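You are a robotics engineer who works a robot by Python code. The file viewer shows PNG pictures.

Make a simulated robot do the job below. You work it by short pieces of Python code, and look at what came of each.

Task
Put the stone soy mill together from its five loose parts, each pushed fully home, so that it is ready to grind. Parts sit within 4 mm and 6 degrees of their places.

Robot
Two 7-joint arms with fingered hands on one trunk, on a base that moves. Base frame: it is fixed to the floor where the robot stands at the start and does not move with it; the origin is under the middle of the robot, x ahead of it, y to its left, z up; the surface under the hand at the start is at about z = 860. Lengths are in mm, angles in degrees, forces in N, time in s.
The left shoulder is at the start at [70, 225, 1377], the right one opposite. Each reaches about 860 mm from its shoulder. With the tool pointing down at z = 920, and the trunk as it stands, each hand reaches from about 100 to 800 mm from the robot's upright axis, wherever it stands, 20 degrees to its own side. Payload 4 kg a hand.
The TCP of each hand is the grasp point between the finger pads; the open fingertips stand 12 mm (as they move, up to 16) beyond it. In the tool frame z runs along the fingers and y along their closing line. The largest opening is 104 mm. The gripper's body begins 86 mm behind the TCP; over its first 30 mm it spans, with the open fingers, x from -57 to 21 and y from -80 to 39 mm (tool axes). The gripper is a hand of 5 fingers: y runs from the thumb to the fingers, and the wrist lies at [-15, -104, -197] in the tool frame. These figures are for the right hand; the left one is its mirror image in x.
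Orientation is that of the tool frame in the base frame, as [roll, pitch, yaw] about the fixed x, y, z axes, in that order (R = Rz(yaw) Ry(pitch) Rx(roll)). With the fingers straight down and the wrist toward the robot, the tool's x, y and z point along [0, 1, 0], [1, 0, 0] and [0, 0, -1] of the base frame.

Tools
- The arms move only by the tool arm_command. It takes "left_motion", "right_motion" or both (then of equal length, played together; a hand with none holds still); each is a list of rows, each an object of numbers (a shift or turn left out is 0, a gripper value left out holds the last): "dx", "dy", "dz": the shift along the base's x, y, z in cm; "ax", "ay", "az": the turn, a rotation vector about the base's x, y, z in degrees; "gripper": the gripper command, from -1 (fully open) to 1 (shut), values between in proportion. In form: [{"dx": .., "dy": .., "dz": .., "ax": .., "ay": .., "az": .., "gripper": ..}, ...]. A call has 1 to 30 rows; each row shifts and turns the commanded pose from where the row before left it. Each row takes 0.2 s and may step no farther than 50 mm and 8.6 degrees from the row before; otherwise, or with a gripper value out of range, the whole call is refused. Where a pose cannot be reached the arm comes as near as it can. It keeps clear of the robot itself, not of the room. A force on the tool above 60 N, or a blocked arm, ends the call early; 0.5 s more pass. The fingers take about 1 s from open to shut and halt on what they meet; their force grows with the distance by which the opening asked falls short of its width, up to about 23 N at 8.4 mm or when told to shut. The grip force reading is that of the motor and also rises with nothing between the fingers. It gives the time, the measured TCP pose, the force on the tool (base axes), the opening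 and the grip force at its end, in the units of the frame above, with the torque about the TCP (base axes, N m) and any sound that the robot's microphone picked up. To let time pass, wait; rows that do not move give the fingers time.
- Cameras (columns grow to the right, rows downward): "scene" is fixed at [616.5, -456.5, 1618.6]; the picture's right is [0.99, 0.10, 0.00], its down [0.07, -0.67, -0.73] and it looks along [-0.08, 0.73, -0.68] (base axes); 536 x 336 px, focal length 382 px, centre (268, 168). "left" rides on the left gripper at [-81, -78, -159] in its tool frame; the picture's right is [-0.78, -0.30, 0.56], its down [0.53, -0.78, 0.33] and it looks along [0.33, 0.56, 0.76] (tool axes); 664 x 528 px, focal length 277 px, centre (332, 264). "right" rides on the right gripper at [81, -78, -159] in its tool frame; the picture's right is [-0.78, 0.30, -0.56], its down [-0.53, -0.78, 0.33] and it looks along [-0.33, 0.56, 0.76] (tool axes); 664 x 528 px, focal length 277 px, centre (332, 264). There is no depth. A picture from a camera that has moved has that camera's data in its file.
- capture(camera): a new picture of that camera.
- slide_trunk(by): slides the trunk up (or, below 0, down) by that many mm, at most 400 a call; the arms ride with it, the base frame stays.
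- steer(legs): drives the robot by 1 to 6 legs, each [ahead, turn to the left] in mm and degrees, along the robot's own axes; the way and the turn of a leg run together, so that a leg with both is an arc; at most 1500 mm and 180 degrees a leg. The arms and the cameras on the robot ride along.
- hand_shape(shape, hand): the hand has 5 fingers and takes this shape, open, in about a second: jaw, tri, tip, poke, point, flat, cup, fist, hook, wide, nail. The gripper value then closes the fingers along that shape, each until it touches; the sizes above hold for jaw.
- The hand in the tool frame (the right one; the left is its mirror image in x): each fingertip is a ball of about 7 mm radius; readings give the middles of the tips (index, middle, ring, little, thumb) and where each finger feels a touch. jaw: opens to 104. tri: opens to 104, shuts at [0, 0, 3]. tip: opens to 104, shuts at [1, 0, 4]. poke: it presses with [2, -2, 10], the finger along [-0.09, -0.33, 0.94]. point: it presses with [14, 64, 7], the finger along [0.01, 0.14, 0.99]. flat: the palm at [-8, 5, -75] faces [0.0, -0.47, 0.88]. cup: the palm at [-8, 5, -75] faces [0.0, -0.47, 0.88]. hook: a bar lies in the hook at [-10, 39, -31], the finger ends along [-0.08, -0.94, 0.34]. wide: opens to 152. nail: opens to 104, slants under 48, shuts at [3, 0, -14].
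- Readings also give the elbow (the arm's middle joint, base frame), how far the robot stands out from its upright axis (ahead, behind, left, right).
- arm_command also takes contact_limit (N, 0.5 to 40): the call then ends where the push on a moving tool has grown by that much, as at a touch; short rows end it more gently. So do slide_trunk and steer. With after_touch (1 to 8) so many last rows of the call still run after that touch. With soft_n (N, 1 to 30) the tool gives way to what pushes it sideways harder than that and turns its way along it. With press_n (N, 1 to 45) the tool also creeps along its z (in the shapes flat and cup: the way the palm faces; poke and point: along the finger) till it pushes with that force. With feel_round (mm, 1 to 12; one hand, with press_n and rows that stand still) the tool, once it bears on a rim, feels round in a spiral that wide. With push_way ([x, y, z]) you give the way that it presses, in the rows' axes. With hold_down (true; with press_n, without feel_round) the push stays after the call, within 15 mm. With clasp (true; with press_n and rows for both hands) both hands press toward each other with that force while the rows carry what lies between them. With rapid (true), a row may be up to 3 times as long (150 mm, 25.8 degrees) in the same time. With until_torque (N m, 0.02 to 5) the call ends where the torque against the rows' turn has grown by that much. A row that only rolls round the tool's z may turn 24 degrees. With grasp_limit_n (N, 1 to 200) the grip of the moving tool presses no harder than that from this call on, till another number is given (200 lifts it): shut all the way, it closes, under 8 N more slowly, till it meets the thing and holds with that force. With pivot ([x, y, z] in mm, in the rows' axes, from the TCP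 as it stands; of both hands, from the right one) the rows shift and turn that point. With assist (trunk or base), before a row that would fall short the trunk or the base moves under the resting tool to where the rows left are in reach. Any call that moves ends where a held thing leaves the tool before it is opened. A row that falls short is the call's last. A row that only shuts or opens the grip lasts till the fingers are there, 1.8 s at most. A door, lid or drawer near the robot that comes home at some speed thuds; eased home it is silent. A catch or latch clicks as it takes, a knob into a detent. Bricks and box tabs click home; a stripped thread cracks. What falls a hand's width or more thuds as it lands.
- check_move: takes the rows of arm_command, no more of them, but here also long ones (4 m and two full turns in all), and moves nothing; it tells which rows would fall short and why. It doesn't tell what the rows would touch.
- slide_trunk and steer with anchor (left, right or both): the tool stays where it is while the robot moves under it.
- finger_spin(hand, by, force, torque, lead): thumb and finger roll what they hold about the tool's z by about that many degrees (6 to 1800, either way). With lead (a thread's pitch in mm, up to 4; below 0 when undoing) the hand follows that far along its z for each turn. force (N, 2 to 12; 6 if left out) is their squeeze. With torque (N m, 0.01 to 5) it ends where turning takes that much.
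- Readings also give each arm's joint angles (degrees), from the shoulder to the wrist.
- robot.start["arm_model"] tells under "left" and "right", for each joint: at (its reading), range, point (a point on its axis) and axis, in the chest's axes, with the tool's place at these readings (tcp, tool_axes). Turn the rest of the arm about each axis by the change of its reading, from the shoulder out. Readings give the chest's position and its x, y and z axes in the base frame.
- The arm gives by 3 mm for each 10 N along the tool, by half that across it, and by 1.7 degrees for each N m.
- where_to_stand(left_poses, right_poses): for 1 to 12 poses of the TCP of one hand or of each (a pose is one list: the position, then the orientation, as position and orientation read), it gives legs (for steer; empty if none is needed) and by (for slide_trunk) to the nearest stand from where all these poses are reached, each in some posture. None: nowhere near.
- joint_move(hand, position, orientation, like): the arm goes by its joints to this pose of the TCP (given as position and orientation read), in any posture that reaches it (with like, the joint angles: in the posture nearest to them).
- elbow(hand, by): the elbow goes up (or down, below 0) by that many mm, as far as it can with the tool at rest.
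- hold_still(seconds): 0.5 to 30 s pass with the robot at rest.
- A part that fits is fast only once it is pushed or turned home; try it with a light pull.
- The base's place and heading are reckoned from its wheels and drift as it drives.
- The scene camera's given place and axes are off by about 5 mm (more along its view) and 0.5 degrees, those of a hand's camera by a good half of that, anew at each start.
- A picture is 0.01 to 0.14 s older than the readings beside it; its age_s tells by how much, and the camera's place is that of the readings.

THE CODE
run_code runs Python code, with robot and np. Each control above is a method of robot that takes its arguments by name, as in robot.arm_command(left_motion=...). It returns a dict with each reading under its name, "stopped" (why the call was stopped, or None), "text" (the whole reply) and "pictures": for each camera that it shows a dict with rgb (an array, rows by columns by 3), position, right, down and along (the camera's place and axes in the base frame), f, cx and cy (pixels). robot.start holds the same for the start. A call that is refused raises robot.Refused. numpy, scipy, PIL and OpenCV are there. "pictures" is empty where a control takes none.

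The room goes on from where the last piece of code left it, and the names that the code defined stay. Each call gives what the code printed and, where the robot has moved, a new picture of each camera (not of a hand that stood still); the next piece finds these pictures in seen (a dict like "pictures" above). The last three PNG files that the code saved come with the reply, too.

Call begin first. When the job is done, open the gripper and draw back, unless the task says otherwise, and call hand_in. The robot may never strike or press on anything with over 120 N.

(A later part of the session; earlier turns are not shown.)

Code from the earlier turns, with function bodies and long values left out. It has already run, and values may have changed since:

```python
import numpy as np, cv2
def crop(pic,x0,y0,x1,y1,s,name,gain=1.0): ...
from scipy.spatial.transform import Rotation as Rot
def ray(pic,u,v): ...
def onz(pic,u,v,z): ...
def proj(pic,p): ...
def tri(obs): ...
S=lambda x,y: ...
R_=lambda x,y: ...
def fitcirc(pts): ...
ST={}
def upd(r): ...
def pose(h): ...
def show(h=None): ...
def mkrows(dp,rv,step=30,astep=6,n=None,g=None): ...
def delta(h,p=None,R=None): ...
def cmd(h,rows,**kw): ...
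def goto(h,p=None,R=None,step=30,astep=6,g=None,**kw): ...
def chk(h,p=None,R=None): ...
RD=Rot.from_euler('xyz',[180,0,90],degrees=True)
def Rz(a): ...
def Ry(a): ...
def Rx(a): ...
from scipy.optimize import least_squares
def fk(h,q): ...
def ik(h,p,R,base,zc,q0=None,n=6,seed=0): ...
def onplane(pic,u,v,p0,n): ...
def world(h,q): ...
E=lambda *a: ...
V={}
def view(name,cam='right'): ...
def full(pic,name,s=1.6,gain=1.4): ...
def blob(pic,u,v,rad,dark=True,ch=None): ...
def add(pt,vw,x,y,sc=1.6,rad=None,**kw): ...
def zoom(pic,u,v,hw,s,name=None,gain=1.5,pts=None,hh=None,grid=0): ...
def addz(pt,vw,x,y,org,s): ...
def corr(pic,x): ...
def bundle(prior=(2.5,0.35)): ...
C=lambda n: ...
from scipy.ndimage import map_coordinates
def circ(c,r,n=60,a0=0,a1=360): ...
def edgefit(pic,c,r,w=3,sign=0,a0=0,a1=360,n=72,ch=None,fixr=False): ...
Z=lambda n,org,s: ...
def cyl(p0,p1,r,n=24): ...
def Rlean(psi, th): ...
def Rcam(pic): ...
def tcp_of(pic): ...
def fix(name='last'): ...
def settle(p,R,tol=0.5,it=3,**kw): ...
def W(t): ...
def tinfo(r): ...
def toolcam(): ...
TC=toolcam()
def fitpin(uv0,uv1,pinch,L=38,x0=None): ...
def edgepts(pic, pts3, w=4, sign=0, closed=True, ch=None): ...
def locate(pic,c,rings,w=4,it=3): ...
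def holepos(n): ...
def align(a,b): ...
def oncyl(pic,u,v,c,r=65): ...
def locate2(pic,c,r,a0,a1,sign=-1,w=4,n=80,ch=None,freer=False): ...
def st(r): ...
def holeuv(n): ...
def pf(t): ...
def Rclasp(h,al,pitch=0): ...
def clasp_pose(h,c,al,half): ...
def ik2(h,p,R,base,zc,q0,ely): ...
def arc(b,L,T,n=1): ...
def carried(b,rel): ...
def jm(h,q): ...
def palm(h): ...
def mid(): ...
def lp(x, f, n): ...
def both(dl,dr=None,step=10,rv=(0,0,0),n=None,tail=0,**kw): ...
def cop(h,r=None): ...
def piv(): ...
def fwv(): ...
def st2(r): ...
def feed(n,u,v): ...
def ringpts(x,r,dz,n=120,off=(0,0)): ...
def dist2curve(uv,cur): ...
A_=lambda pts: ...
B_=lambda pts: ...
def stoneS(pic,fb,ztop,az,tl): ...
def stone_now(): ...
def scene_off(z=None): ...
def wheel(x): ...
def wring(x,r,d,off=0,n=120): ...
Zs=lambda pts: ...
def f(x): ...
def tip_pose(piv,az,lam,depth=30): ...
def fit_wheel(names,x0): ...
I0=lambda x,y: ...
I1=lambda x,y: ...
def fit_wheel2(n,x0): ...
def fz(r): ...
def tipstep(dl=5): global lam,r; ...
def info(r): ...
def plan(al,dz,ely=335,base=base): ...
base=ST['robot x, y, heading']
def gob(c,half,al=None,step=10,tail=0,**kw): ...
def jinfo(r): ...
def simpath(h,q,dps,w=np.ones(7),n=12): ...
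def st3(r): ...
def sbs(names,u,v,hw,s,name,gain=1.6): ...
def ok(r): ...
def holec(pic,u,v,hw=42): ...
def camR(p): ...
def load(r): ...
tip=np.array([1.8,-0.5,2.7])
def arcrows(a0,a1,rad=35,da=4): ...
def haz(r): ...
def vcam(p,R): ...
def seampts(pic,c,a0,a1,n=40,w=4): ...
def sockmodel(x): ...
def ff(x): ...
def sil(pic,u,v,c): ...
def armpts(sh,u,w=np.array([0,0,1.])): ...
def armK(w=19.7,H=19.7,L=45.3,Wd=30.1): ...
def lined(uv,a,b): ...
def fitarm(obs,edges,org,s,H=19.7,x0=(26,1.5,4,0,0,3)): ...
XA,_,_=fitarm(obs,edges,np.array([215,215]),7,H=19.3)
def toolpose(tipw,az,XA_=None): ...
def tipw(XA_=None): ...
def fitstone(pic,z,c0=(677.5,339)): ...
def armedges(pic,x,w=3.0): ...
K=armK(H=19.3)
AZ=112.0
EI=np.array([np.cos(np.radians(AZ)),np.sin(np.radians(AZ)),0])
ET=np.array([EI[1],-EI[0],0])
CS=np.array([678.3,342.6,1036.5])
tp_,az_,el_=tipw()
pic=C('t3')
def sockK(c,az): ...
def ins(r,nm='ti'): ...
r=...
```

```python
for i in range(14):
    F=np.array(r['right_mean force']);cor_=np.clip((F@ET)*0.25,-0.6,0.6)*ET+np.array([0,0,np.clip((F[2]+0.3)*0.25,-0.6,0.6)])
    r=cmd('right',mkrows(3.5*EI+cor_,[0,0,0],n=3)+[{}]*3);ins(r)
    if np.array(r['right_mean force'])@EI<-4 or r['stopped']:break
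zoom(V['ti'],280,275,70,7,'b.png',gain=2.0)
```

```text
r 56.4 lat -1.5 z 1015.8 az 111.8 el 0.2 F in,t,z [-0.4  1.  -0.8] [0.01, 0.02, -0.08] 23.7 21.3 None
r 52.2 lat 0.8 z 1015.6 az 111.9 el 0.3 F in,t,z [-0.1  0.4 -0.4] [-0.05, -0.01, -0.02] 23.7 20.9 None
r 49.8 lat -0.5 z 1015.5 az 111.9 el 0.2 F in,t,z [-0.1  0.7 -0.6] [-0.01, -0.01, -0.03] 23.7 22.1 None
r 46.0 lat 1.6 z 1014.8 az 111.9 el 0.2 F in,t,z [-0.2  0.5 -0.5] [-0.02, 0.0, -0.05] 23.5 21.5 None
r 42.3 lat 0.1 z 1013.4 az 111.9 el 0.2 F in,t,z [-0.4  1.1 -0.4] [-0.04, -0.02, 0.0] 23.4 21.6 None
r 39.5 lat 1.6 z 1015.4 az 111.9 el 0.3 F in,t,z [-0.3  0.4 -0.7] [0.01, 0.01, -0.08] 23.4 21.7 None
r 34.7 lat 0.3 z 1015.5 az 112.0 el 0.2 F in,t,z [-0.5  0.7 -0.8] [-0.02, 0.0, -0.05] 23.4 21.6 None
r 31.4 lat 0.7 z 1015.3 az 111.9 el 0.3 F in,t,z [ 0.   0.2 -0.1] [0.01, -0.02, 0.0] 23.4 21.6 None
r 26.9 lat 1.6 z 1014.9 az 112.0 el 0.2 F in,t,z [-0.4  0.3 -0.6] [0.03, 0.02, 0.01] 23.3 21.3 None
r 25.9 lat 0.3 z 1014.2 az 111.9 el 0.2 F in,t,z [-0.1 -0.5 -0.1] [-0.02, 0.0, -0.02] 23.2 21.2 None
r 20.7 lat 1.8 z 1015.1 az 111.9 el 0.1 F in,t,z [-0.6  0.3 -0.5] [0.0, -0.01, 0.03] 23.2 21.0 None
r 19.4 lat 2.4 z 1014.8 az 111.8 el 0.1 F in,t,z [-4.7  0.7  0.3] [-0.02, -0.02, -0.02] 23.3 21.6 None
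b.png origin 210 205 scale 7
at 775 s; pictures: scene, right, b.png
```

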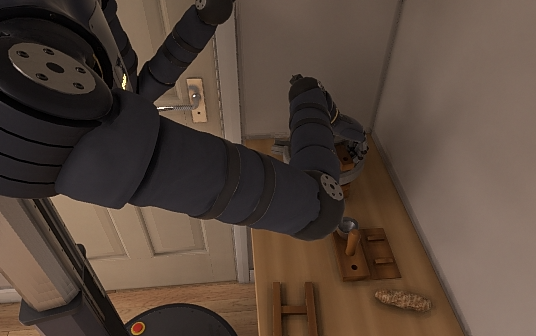

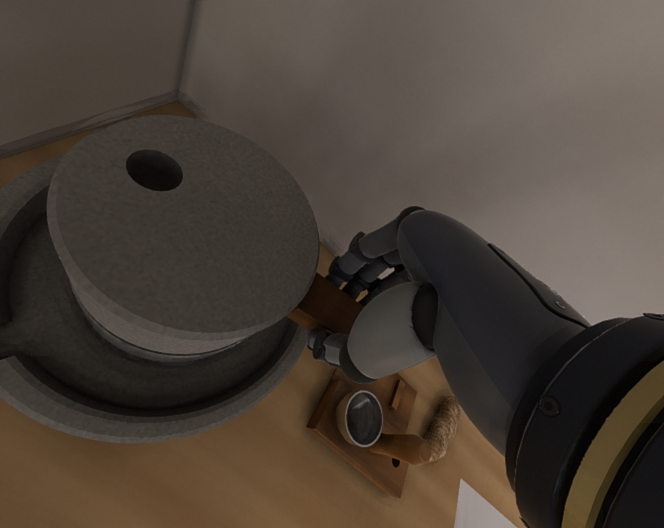

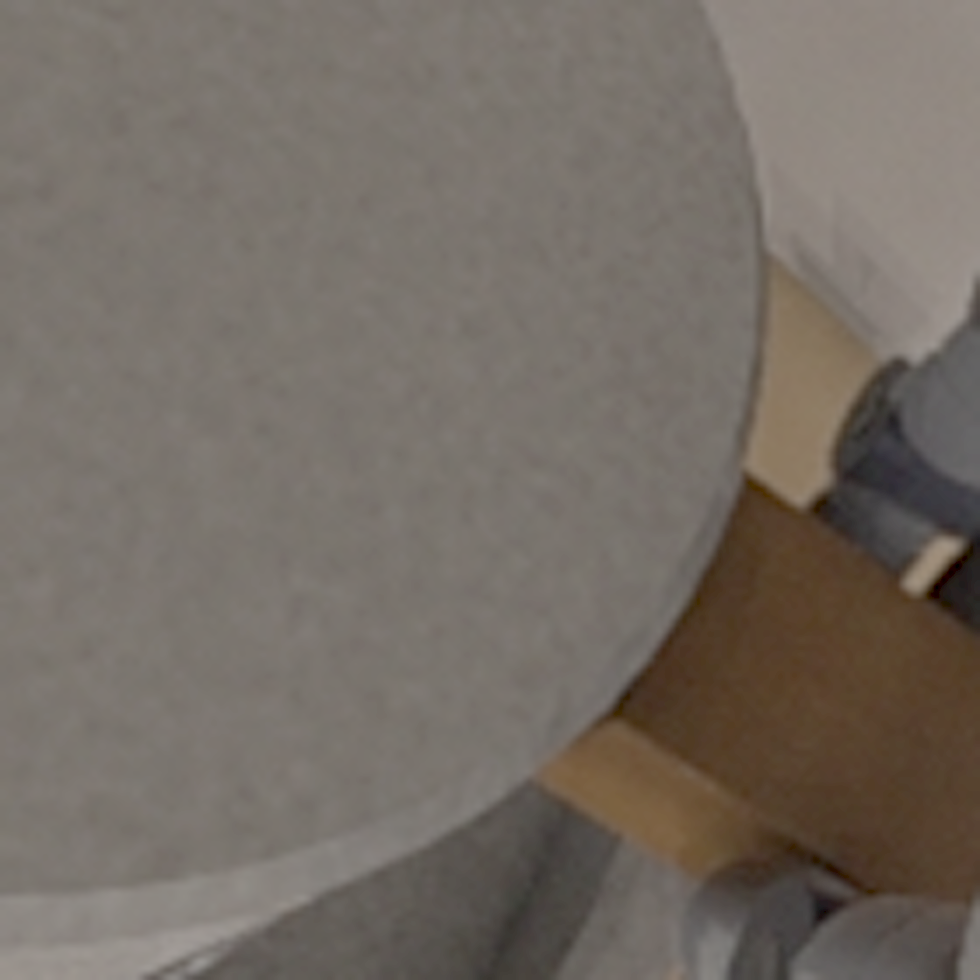

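```python
for i in range(3):
    r=cmd('right',mkrows(1.5*EI,[0,0,0],n=2)+[{}]*3);ins(r)
    if np.array(r['right_mean force'])@EI<-10 or r['stopped']:break
print(r['text'][-200:])
r=cmd('right',mkrows(-3*EI,[0,0,0],n=2)+[{}]*3);ins(r)
r=cmd('right',[{'gripper':0.5},{},{}]);st(r)
r=cmd('right',[{'gripper':0.1},{},{}]);st(r)
r=cmd('right',mkrows(-3*EI+[0,0,45],[0,0,0],n=6)+[{}]);st(r)
p,R=pose('right')
r=goto('right',p-45*EI+25*ET,R,step=15)
view('u1');full(V['u1'],'a.png')
```

```text
r 19.1 lat 2.5 z 1014.3 az 111.8 el 0.1 F in,t,z [-5.7  0.7  0. ] [-0.04, -0.03, -0.04] 23.3 20.9 None
r 18.0 lat 1.7 z 1014.2 az 111.7 el 0.0 F in,t,z [-8.2 -0.4  0.9] [-0.01, 0.03, -0.05] 23.2 20.9 None
r 20.2 lat 1.8 z 1013.1 az 111.6 el -0.1 F in,t,z [-9.4 -0.3  0.7] [-0.05, -0.03, -0.02] 23.2 20.8 None
.8, -47.7, 24.4]
stands out: [615.0, 270.0, 383.0, 308.0]
chest position: [238.0, -47.1, 1435.2]
chest axes: [[0.9116, 0.411, 0.0001], [-0.411, 0.9116, 0.0018], [0.0007, -0.0017, 1.0]]
stops so far: 1
r 20.4 lat 2.5 z 1015.3 az 111.8 el -0.0 F in,t,z [-6.9 -0.3 -0.1] [-0.04, 0.0, 0.0] 23.2 21.0 None
781.1 [712.1, 256.3, 1018.5] [178.9, 0.2, 114.5] [-0.3, -0.79, 0.67] [0.01, 0.03, 0.0] 27.5 0.2 [[5.9, 16.3, 4.1], None, None, None, [-0.1, -14.9, 3.0]] None
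782.3 [711.9, 256.3, 1018.3] [178.9, 0.2, 114.5] [0.03, 0.06, 0.02] [-0.01, -0.01, -0.04] 46.4 0.1 None None
783.9 [711.2, 255.6, 1063.3] [178.8, 0.2, 114.5] None [-0.01, -0.01, 0.01] 46.4 0.0 None None
at 785 s; pictures: scene, right, a.png
```

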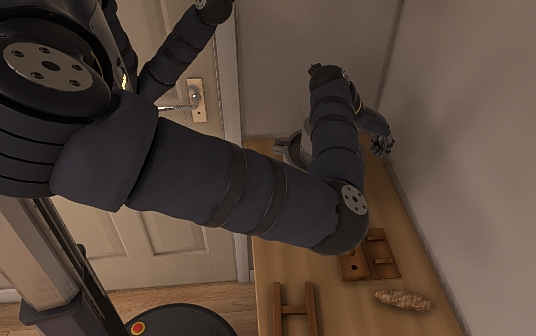

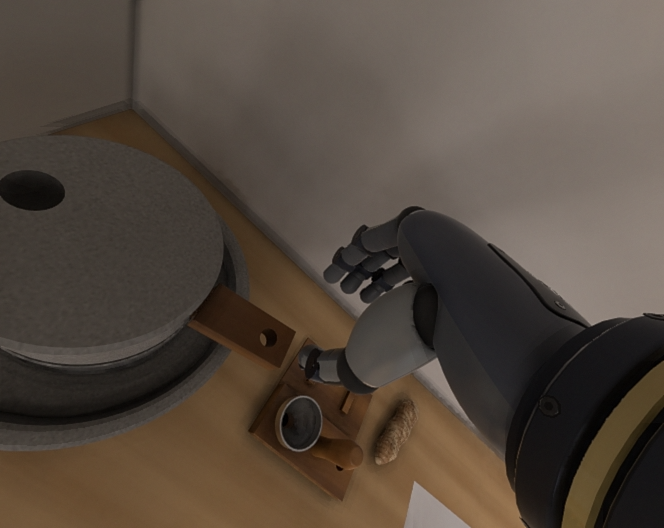

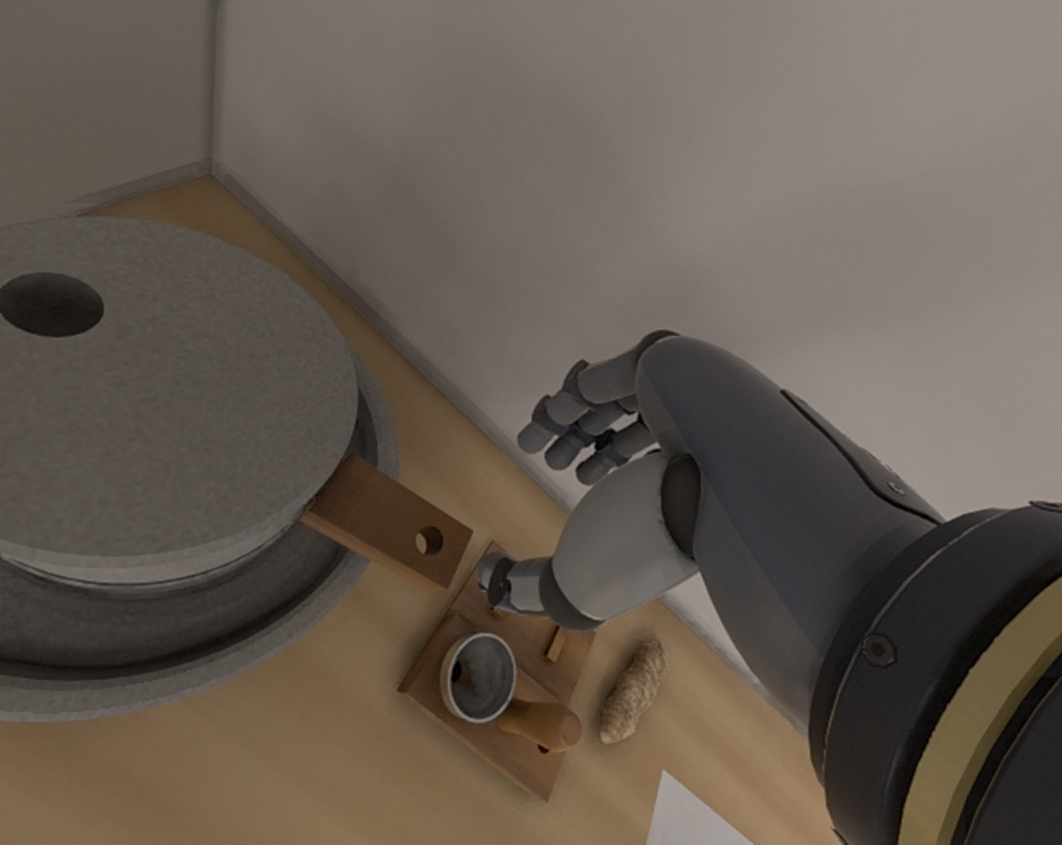

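```python
pic=C('u1');zoom(pic,235,325,70,7,'a.png',gain=2.0)
hz=1024.6
h0=onz(pic,268,337.5,hz);x,res,pts=edgefit(pic,h0,6.15,w=2,sign=0);print(x,res,'r',-(np.array([*x[:2],0])-CS)@EI,(np.array([*x[:2],0])-CS)@ET)
r=goto('right',[800,185,1060],Rz(30)*RD,step=15);
r=goto('right',[810,190,1000],Rz(55)*RD*Rx(-15),step=15,astep=5);jinfo(r)
view('u2');pic=C('u2');full(V['u2'],'b.png')
```

```text
a.png origin 165 255 scale 7
[721.56 234.71   6.38] 0.09 r 116.23934730038306 -0.30633181508354107
  L [3.7, 17.7, -6.3, 140.6, 72.2, 19.4, 7.3] [ 206.1  294.7 1123.3] wall 155 R [50.8, 24.4, -79.3, 79.1, 19.8, -33.7, 47.2] [664.4, -232.4, 1244.0] chest 1435.5
at 788 s; pictures: scene, right, a.png, b.png
```

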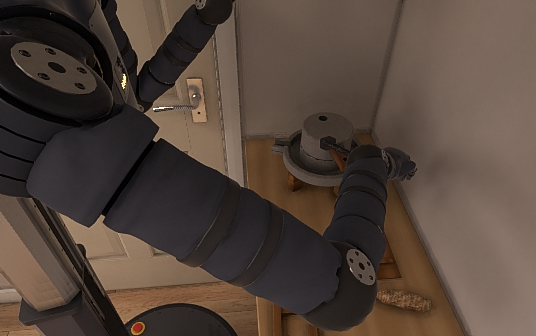

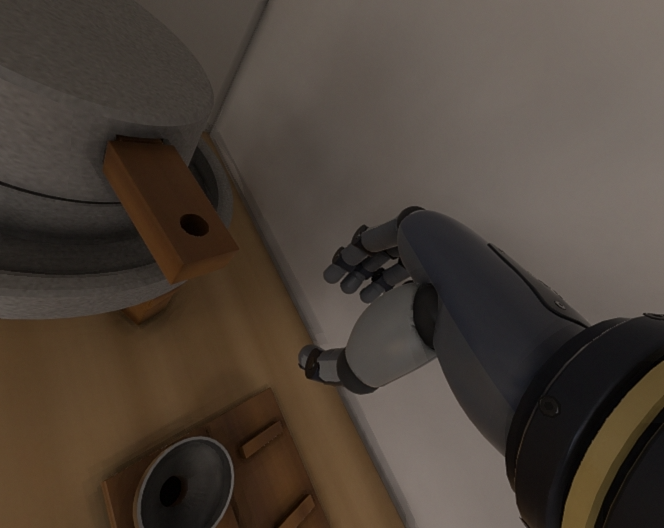

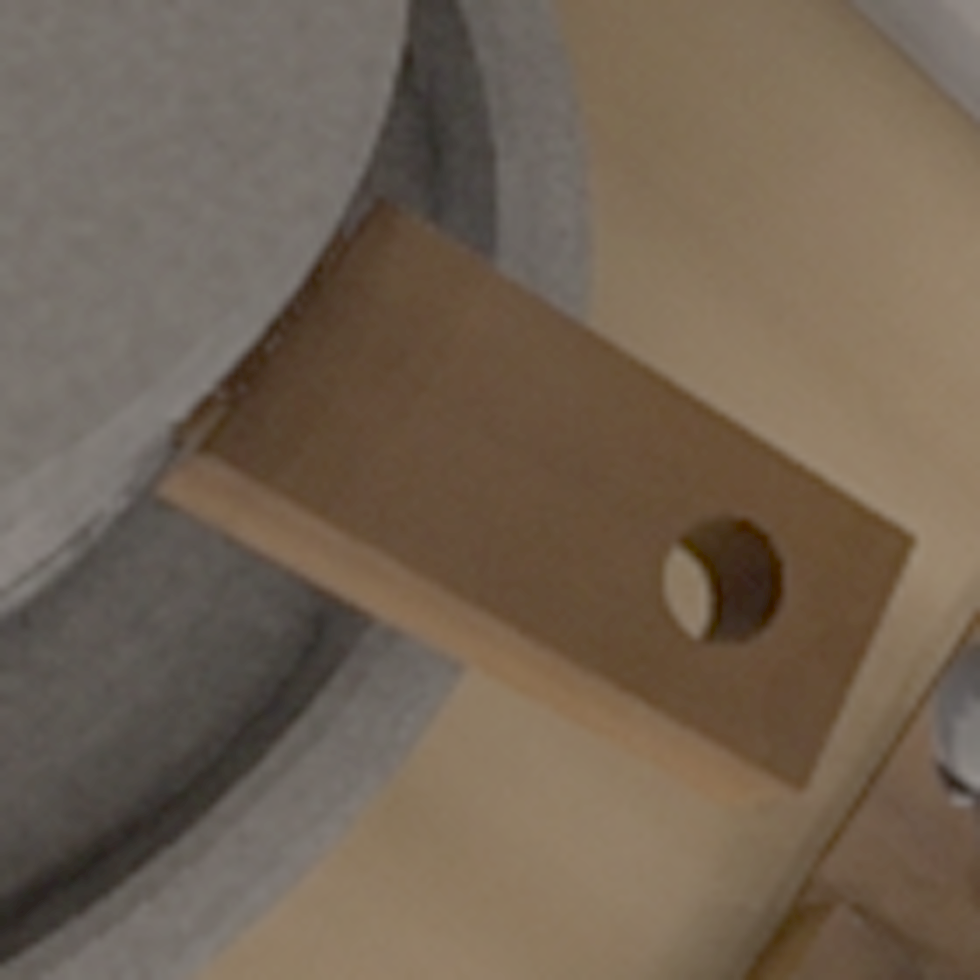

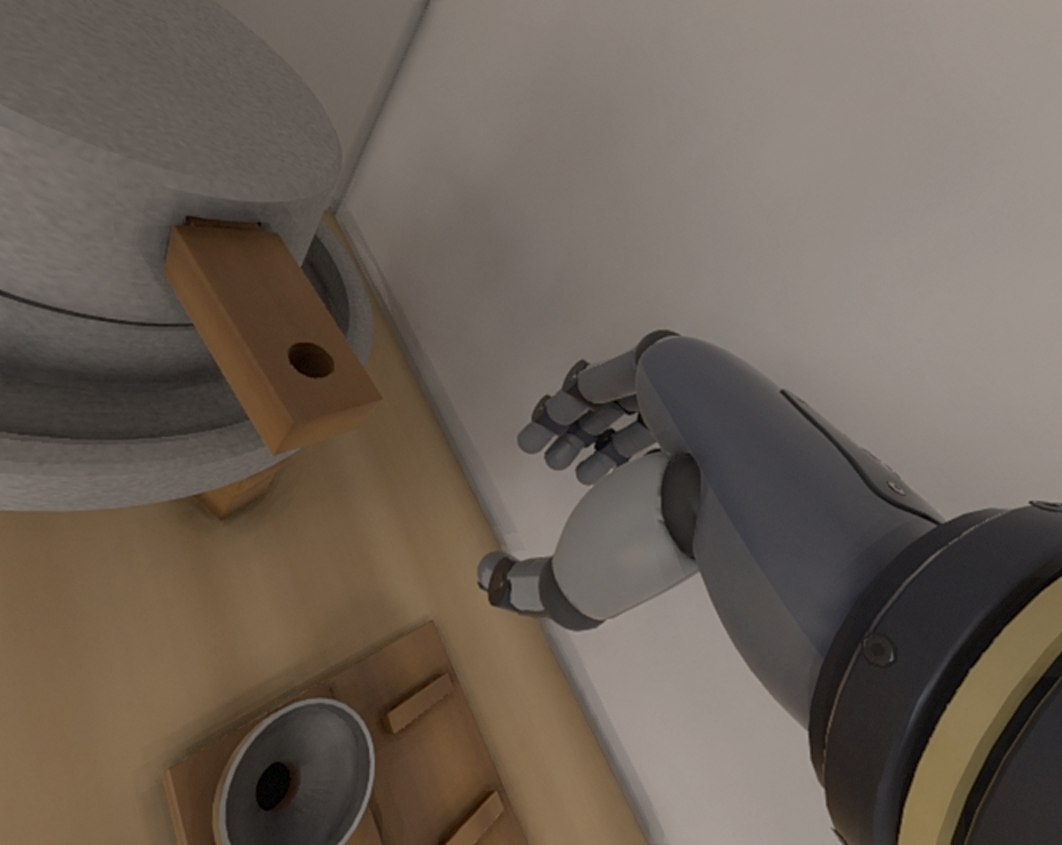

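```python
pic=C('u2');zoom(pic,140,150,40,12,'a.png',gain=2.2)
for nm,uv in dict(shN=(176/1.6,226/1.6),shF=(277/1.6,234/1.6),endN=(294/1.6,423/1.6),endF=(382/1.6,398/1.6),hole=(311/1.6,360/1.6)).items():
    p=onz(pic,*uv,1024.6);print(nm,p.round(1),round(-(p-CS)@EI,1),round((p-CS)@ET,1))
HB=np.array([747.6,74.5,879.5])
for p,R in [([800,100,985],Rz(20)*RD*Rx(-35)),([780,20,980],Rz(30)*RD*Rx(-30)),([760,30,985],Rz(20)*RD*Rx(-25))]:
    vc=vcam(p,R);print(vc['position'].round(),proj(vc,HB).round(),proj(vc,HB+[0,0,75]).round(),ik('right',p,R,base,1437,q0=ST['right_joint angles'],n=1))
```

```text
a.png origin 100 110 scale 12
shN [ 690.7  276.2 1024.6] 66.2 -13.3
shF [ 717.2  286.3 1024.6] 66.8 15.0
endN [ 714.9  212.4 1024.6] 134.4 -14.9
endF [ 741.3  223.1 1024.6] 134.4 13.6
hole [ 721.7  234.4 1024.6] 116.6 -0.3
[ 630.  122. 1068.] [238. 488.] [310. 422.] [(47, array([ 22.,  24., -63.,  90., -44., -59.,  90.]), array([ 557., -279., 1155.]))]
[ 615.   16. 1076.] [179. 356.] [227. 291.] [(41, array([ 24.,  44., -72., 103., -36., -51.,  95.]), array([ 583., -374., 1211.]))]
[ 605.   58. 1094.] [205. 354.] [250. 302.] [(38, array([ 23.,  38., -69., 106., -29., -66.,  88.]), array([ 574., -347., 1189.]))]
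at 788 s; pictures: a.png
```

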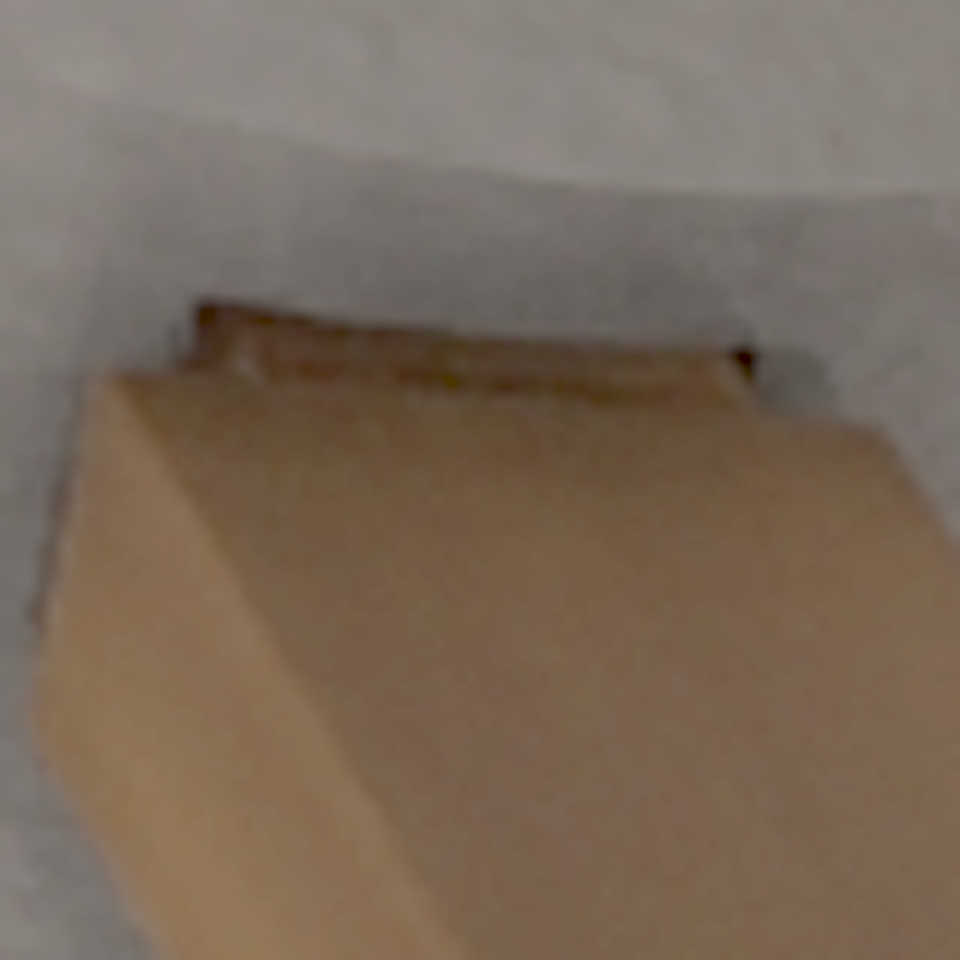

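```python
s=robot.capture(camera='scene')['pictures']['scene'];V['sc']=s;V['sc0']=robot.start['pictures']['scene']
sbs(['sc0','sc'],322,160,55,7,'a.png',gain=1.6)
```

```text
at 788 s; pictures: a.png
```

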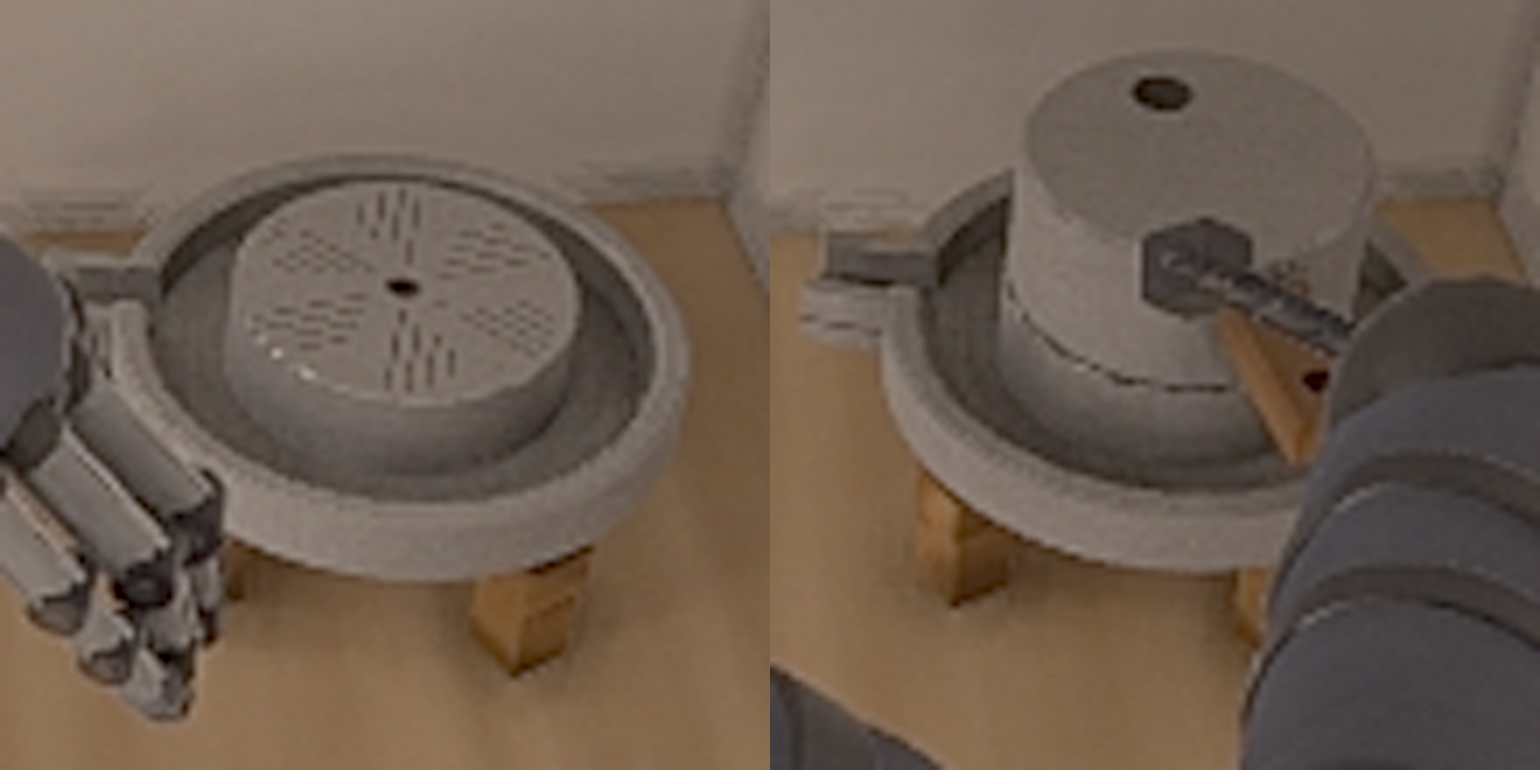

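```python
pic=C('u1');xh,res,P1,P2,c=fitstone(pic,1036.5,(678,343))
s_=least_squares(lambda x:np.r_[np.linalg.norm(P1[:,:2]-x[:2],axis=1)-x[2],np.linalg.norm(P2[:,:2]-x[:2],axis=1)-x[2]-3],[c[0],c[1],62],loss='cauchy',f_scale=0.3);print(xh,s_.x.round(2),np.median(abs(s_.fun)).round(2))
r=goto('right',[790,180,1040],Rz(22)*RD,step=15,astep=5)
r=upd(robot.hand_shape(shape='poke',hand='right'));r=cmd('right',[{}]*3);print(r['right_fingertips'])
RI=Rz(22)*RD
END=CS-134.4*EI-0.5*ET;END[2]=1014
tgt=END-22*EI-RI.apply(tip)
r=goto('right',tgt+[0,0,25],RI,step=15);r=goto('right',tgt,RI,step=10)
r=cmd('right',mkrows(18*EI,[0,0,0],n=12),contact_limit=2);st(r)
def pinfo(r):
    fix('pp');t=W(r['right_fingertips'][0]);F=np.array(r.get('right_mean force',r['right_contact_force']));print('tip r %.1f lat %.1f z %.1f'%(-(t-CS)@EI,(t-CS)@ET,t[2]),'F',np.round([F@EI,F@ET,F[2]],1),r.get('right_touch'),r.get('sound'))
pinfo(r);V['pp0']=V['pp']
zoom(V['pp'],260,280,110,4.5,'a.png',gain=2)
```

```text
[665.66 374.91  11.84] [678.8  342.31  61.79] 0.13
[[3.0, 0.0, 3.5], [-9.3, -4.6, -46.5], [-25.6, -6.8, -55.5], [-36.8, -9.3, -61.6], [5.7, -2.9, -40.9]]
797.5 [732.2, 207.7, 1017.7] [179.8, -0.1, 112.2] None [-0.03, 0.03, 0.01] 0.0 0.0 [[8.9, 5.5, -6.7], None, None, None, None] stopped in row 11 (right hand): the force on the tool changed by as much as was asked; the commanded pose now lies on the row's line, as far along as the tool got
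tip r 141.3 lat 2.2 z 1013.9 F [-1.1 -0.9  0.1] [[8.9, 5.5, -6.7], None, None, None, None] None
a.png origin 150 170 scale 4.5
at 797 s; pictures: scene, right, a.png
```

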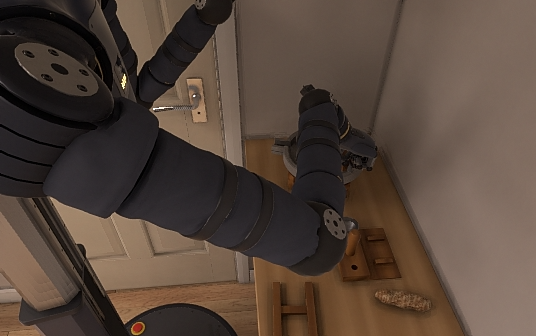

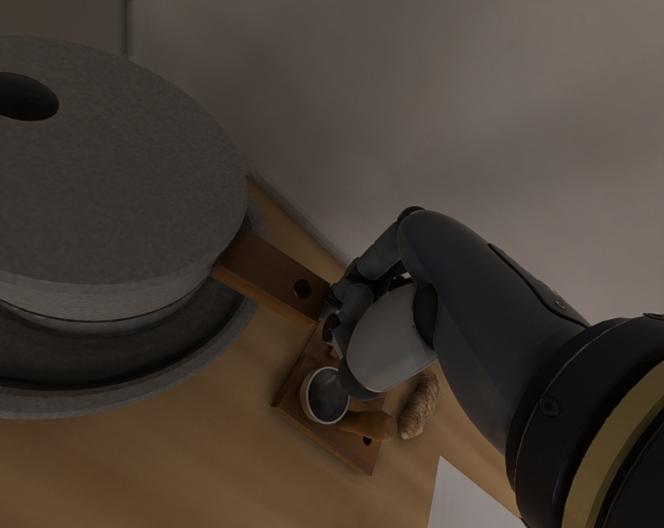

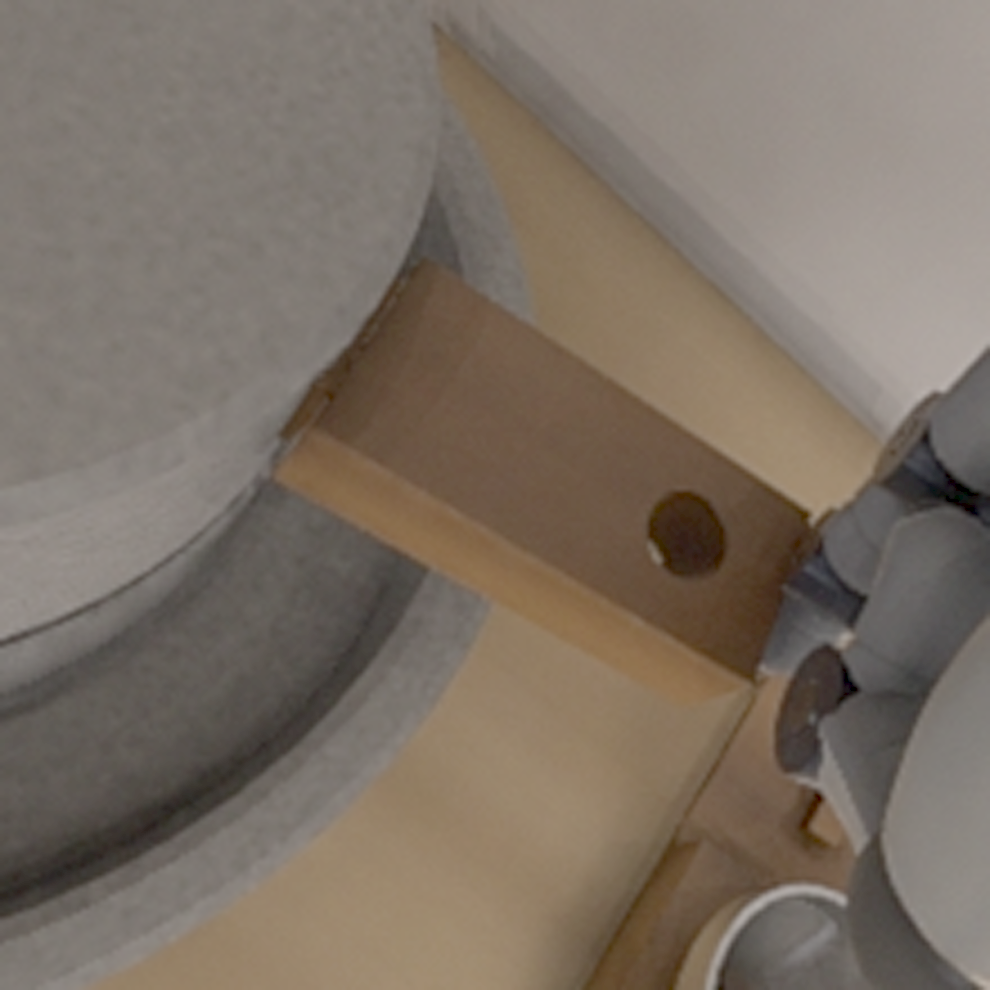

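```python
r=cmd('right',mkrows(-2*EI,[0,0,0],n=1)+mkrows(-5.5*ET+[0,0,4],[0,0,0],n=2)+[{}]*2);pinfo(r)
for i in range(9):
    r=cmd('right',mkrows(2*EI,[0,0,0],n=2)+[{}]*3);pinfo(r)
    if np.array(r['right_mean force'])@EI<-14 or r['stopped']:break
V['pp1']=V['pp']
sbs(['pp0','pp1'],235,255,40,9,'a.png',gain=2.1)
```

```text
tip r 143.1 lat -4.6 z 1016.6 F [-0.1 -0.2 -0.3] None None
tip r 144.3 lat -8.4 z 1015.8 F [-0.2 -0.1 -0. ] None None
tip r 142.5 lat -6.0 z 1017.1 F [-2.3 -0.2  0.1] [[9.1, 3.0, -4.2], None, None, None, None] None
tip r 141.2 lat -5.7 z 1017.2 F [-4.7 -1.4  1.3] [[8.2, 3.8, -3.6], None, None, None, None] None
tip r 141.9 lat -5.5 z 1018.0 F [-7.1 -1.2  1.6] [[7.0, 4.3, -4.3], None, None, None, None] None
tip r 142.3 lat -5.7 z 1017.8 F [-9.  -1.3  2.4] [[6.1, 3.9, -4.0], None, None, None, None] None
tip r 140.3 lat -4.4 z 1016.4 F [-11.6  -2.    1.9] [[6.7, 5.8, -4.8], None, None, None, None] None
tip r 140.0 lat -4.4 z 1016.5 F [-13.1  -1.4   1.9] [[7.2, 3.8, -5.4], None, None, None, None] None
tip r 139.8 lat -4.2 z 1016.6 F [-16.5  -1.3   2.1] [[7.1, 4.4, -4.7], None, None, None, None] None
at 808 s; pictures: scene, right, left, a.png
```

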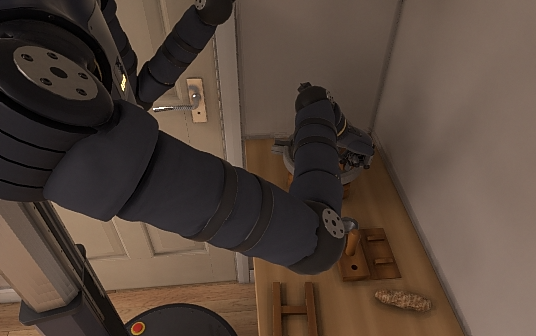

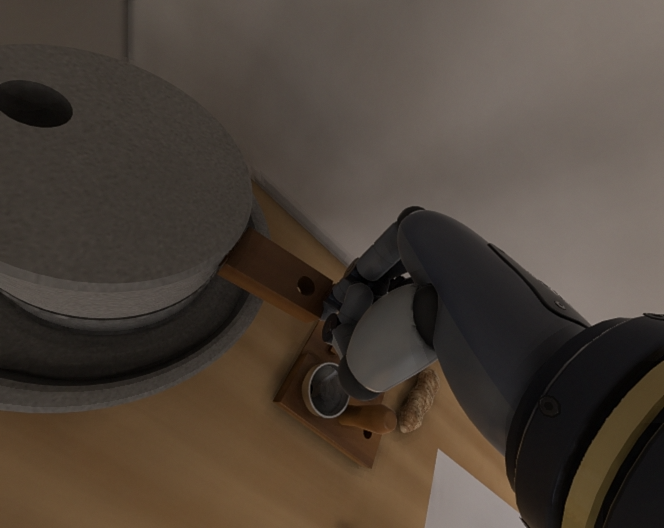

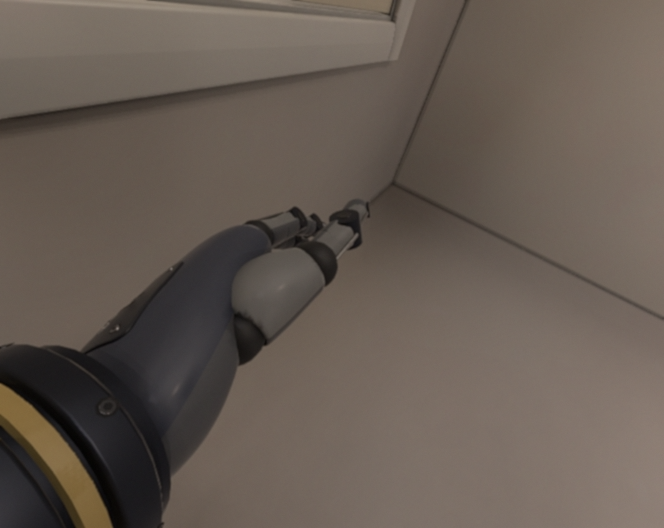

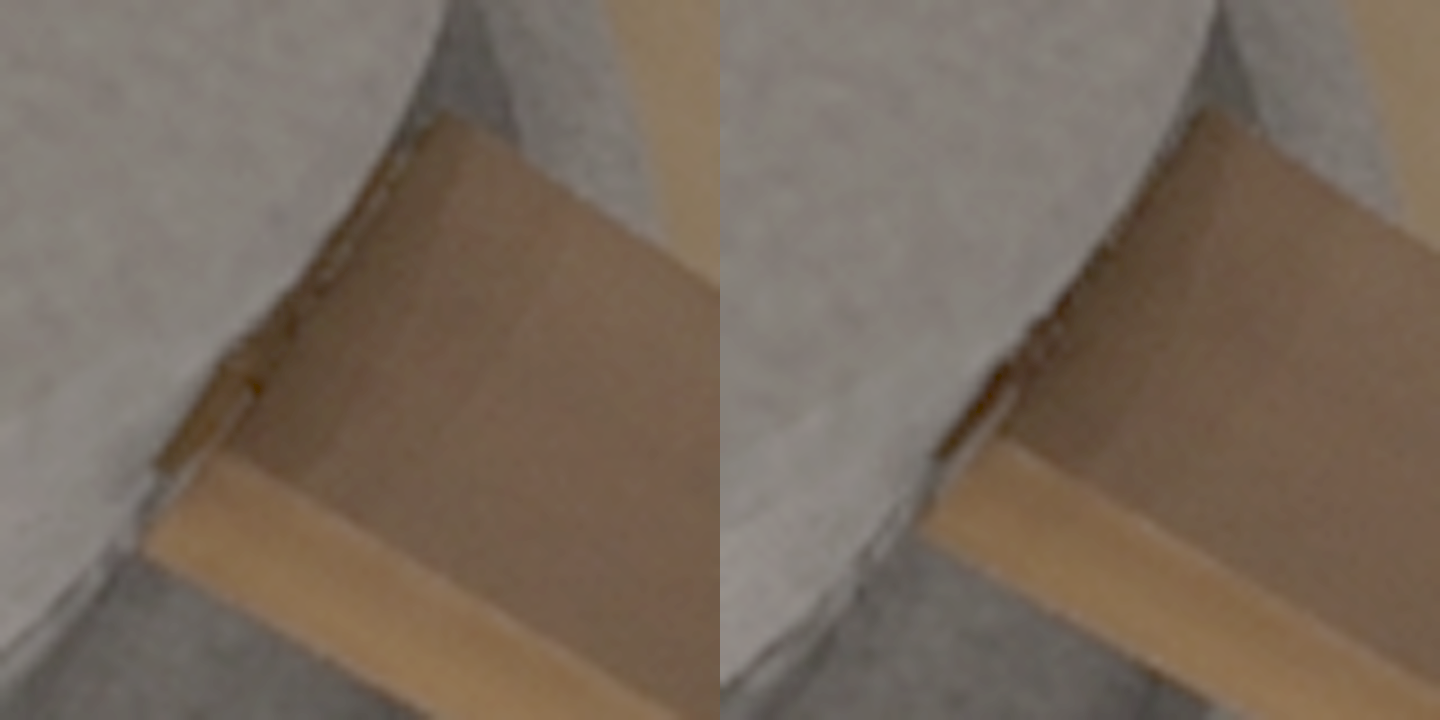

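```python
r=cmd('right',mkrows(-17*EI,[0,0,0],n=8)+[{}]*2);pinfo(r);V['pp2']=V['pp']
sbs(['pp1','pp2'],235,255,40,9,'a.png',gain=2.1)
r=cmd('right',mkrows(-25*EI,[0,0,0],n=3))
r=upd(robot.hand_shape(shape='jaw',hand='right'))
r=goto('right',[775,20,1000],Rz(30)*RD*Rx(-28),step=15,astep=5);jinfo(r)
view('h1');pic=C('h1');u,v=proj(pic,HB+[0,10,35]);zoom(pic,u,v,100,5,'b.png',gain=1.9)
```

```text
tip r 143.3 lat -7.9 z 1018.1 F [ 0.1 -0.2  0. ] None None
  L [3.6, 17.8, -6.4, 140.6, 72.0, 19.7, 7.5] [ 204.9  292.2 1126.4] wall 157 R [30.9, 46.4, -78.2, 107.8, -30.4, -55.3, 94.5] [604.2, -373.8, 1232.5] chest 1437.0
b.png origin 87 230 scale 5
at 817 s; pictures: scene, right, left, a.png, b.png
```

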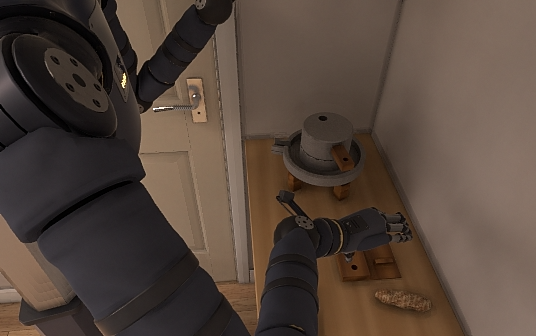

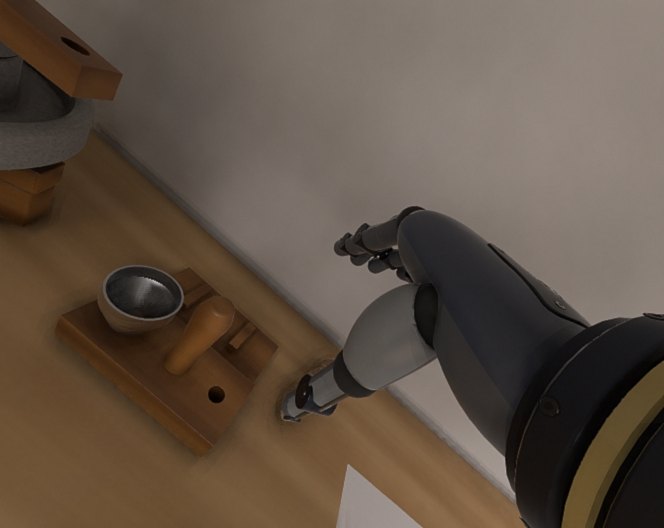

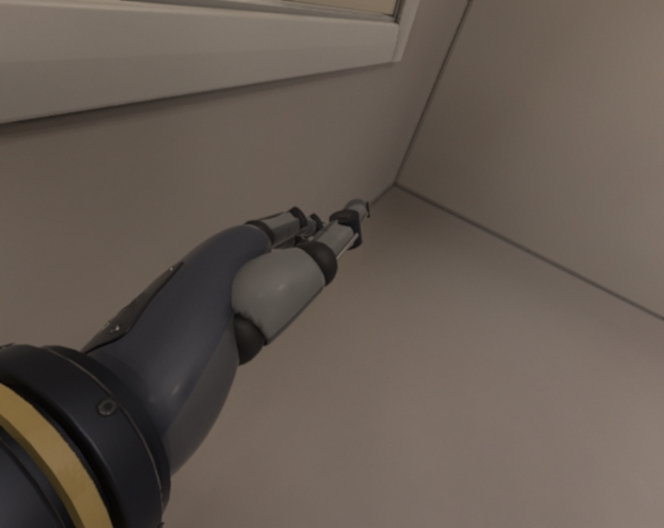

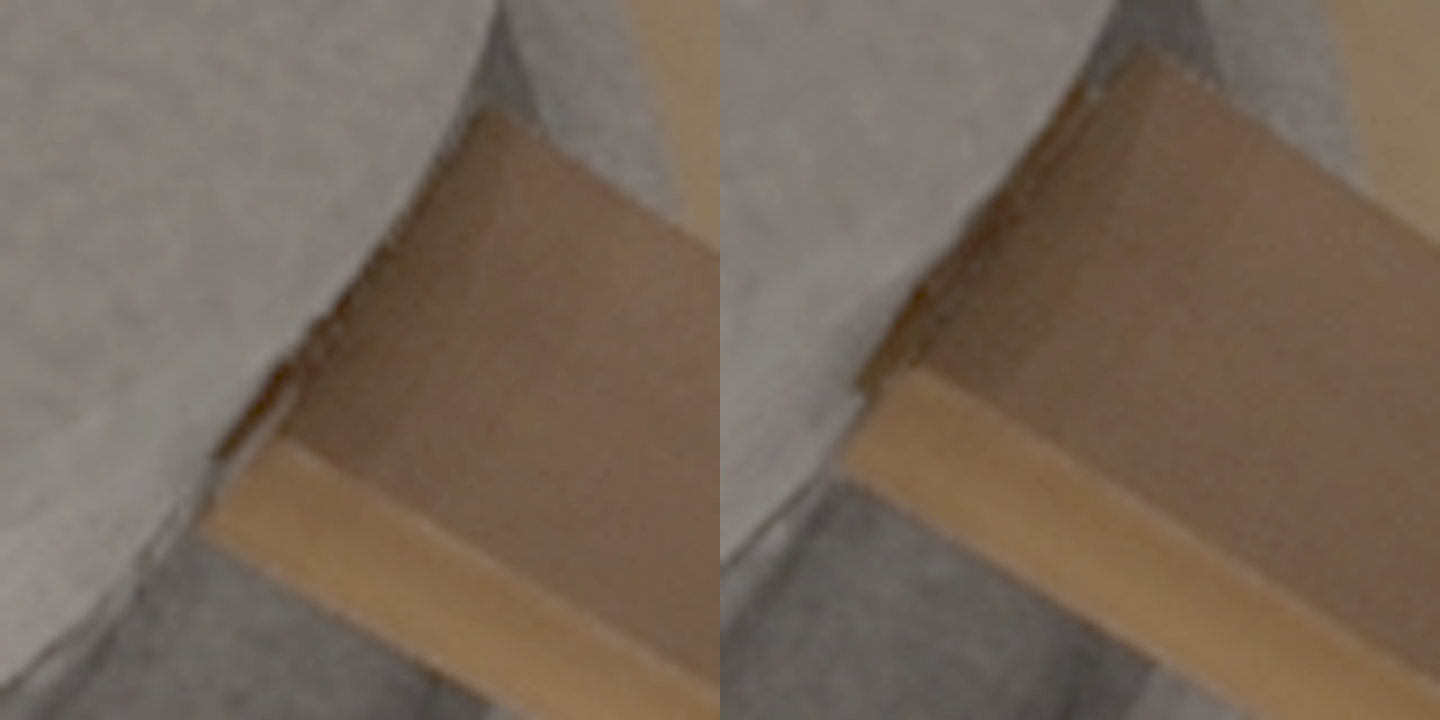

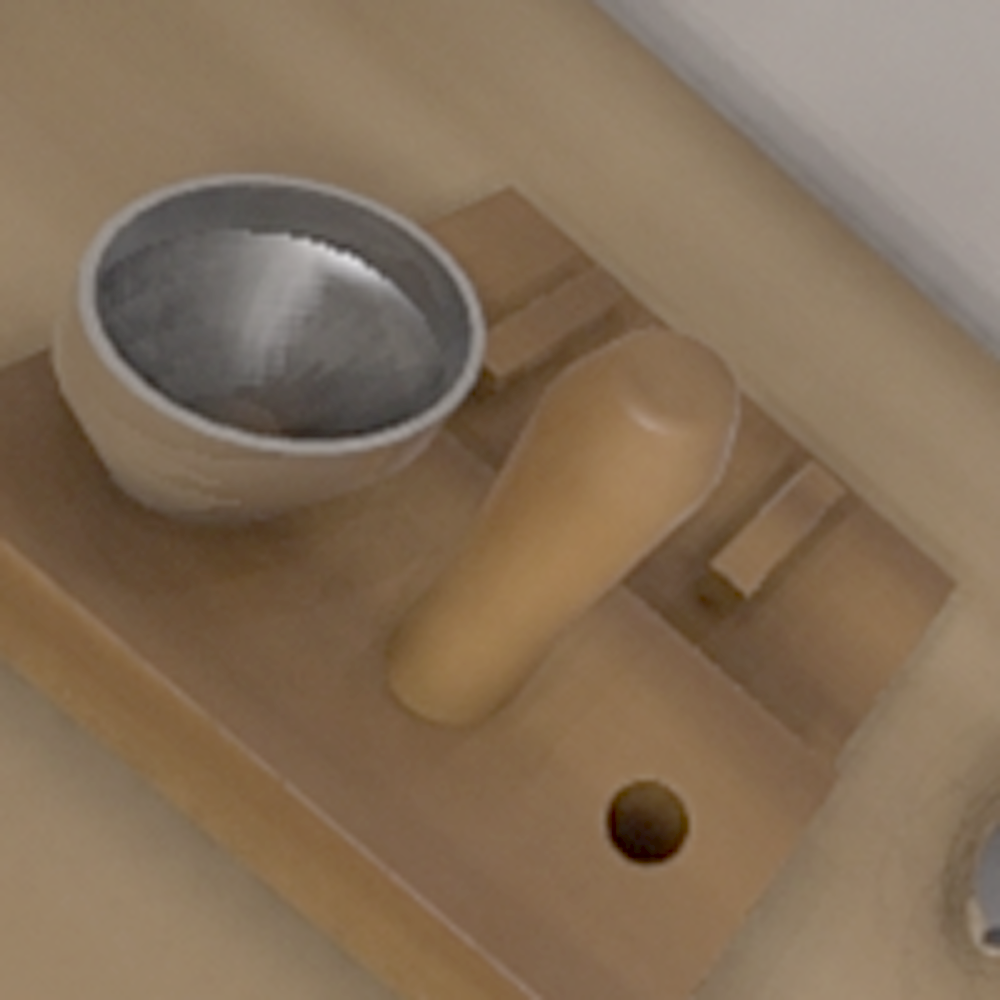

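```python
pic=C('h1');org=np.array([87,230])
def sil2(pic,uv,c):
    o,d=ray(pic,*uv);dh=d[:2];t=((np.array(c[:2])-o[:2])@dh)/(dh@dh);p=o+t*d;n=np.array([-dh[1],dh[0]])/np.linalg.norm(dh)
    return round((p[:2]-c[:2])@n,1),round(p[2],1)
L=[(388,665),(420,603),(470,535),(505,470),(545,390),(590,355),(640,330)];Rr=[(505,700),(545,645),(600,595),(650,548),(710,495),(735,440),(738,390)]
for a_,b_ in zip(L,Rr): print(sil2(pic,np.array(a_)/5+org,HB),sil2(pic,np.array(b_)/5+org,HB))
print('top',onz(pic,*(np.array([680,382])/5+org),954.8),'base',onz(pic,*(np.array([452,668])/5+org),879.5))
x,res,pts=edgefit(pic,onz(pic,*(np.array([282,313])/5+org),918),25,w=3,sign=0);print('funnel',x,res)
FC=np.array([x[0],x[1],918.])
for uv in [(78,300),(55,350),(70,410),(110,480),(440,430),(400,470),(330,500)]:print(sil2(pic,np.array(uv)/5+org,FC))
print(onz(pic,*(np.array([648,822])/5+org),879.5))
for nm,uv,hw in [('g0',(352,455),0),('g1',(250,421),0),('w2',(113,466),0)]:
    print(nm,onz(C(nm),*uv,954.8))
```

```text
(np.float64(8.4), np.float64(874.1)) (np.float64(-9.4), np.float64(881.6))
(np.float64(10.1), np.float64(891.5)) (np.float64(-8.8), np.float64(897.9))
(np.float64(10.1), np.float64(910.6)) (np.float64(-10.4), np.float64(914.4))
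(np.float64(11.5), np.float64(926.5)) (np.float64(-11.6), np.float64(928.9))
(np.float64(13.4), np.float64(944.3)) (np.float64(-13.3), np.float64(944.6))
(np.float64(11.3), np.float64(953.9)) (np.float64(-11.0), np.float64(955.6))
(np.float64(8.0), np.float64(962.2)) (np.float64(-7.0), np.float64(963.0))
top [750.73189398  75.46531029 954.8       ] base [748.35435918  75.04509212 879.5       ]
funnel [738.77 124.82  24.13] 0.17
(np.float64(24.3), np.float64(908.4))
(np.float64(24.3), np.float64(896.7))
(np.float64(19.5), np.float64(883.2))
(np.float64(10.8), np.float64(867.4))
(np.float64(-26.0), np.float64(907.4))
(np.float64(-24.4), np.float64(894.7))
(np.float64(-18.1), np.float64(880.2))
[758.25624071  36.17942684 879.5       ]
g0 [746.93720418  77.12958664 954.8       ]
g1 [747.38617454  77.07627635 954.8       ]
w2 [747.60056242  76.01174048 954.8       ]
at 817 s; pictures: none, as the robot has not moved
```

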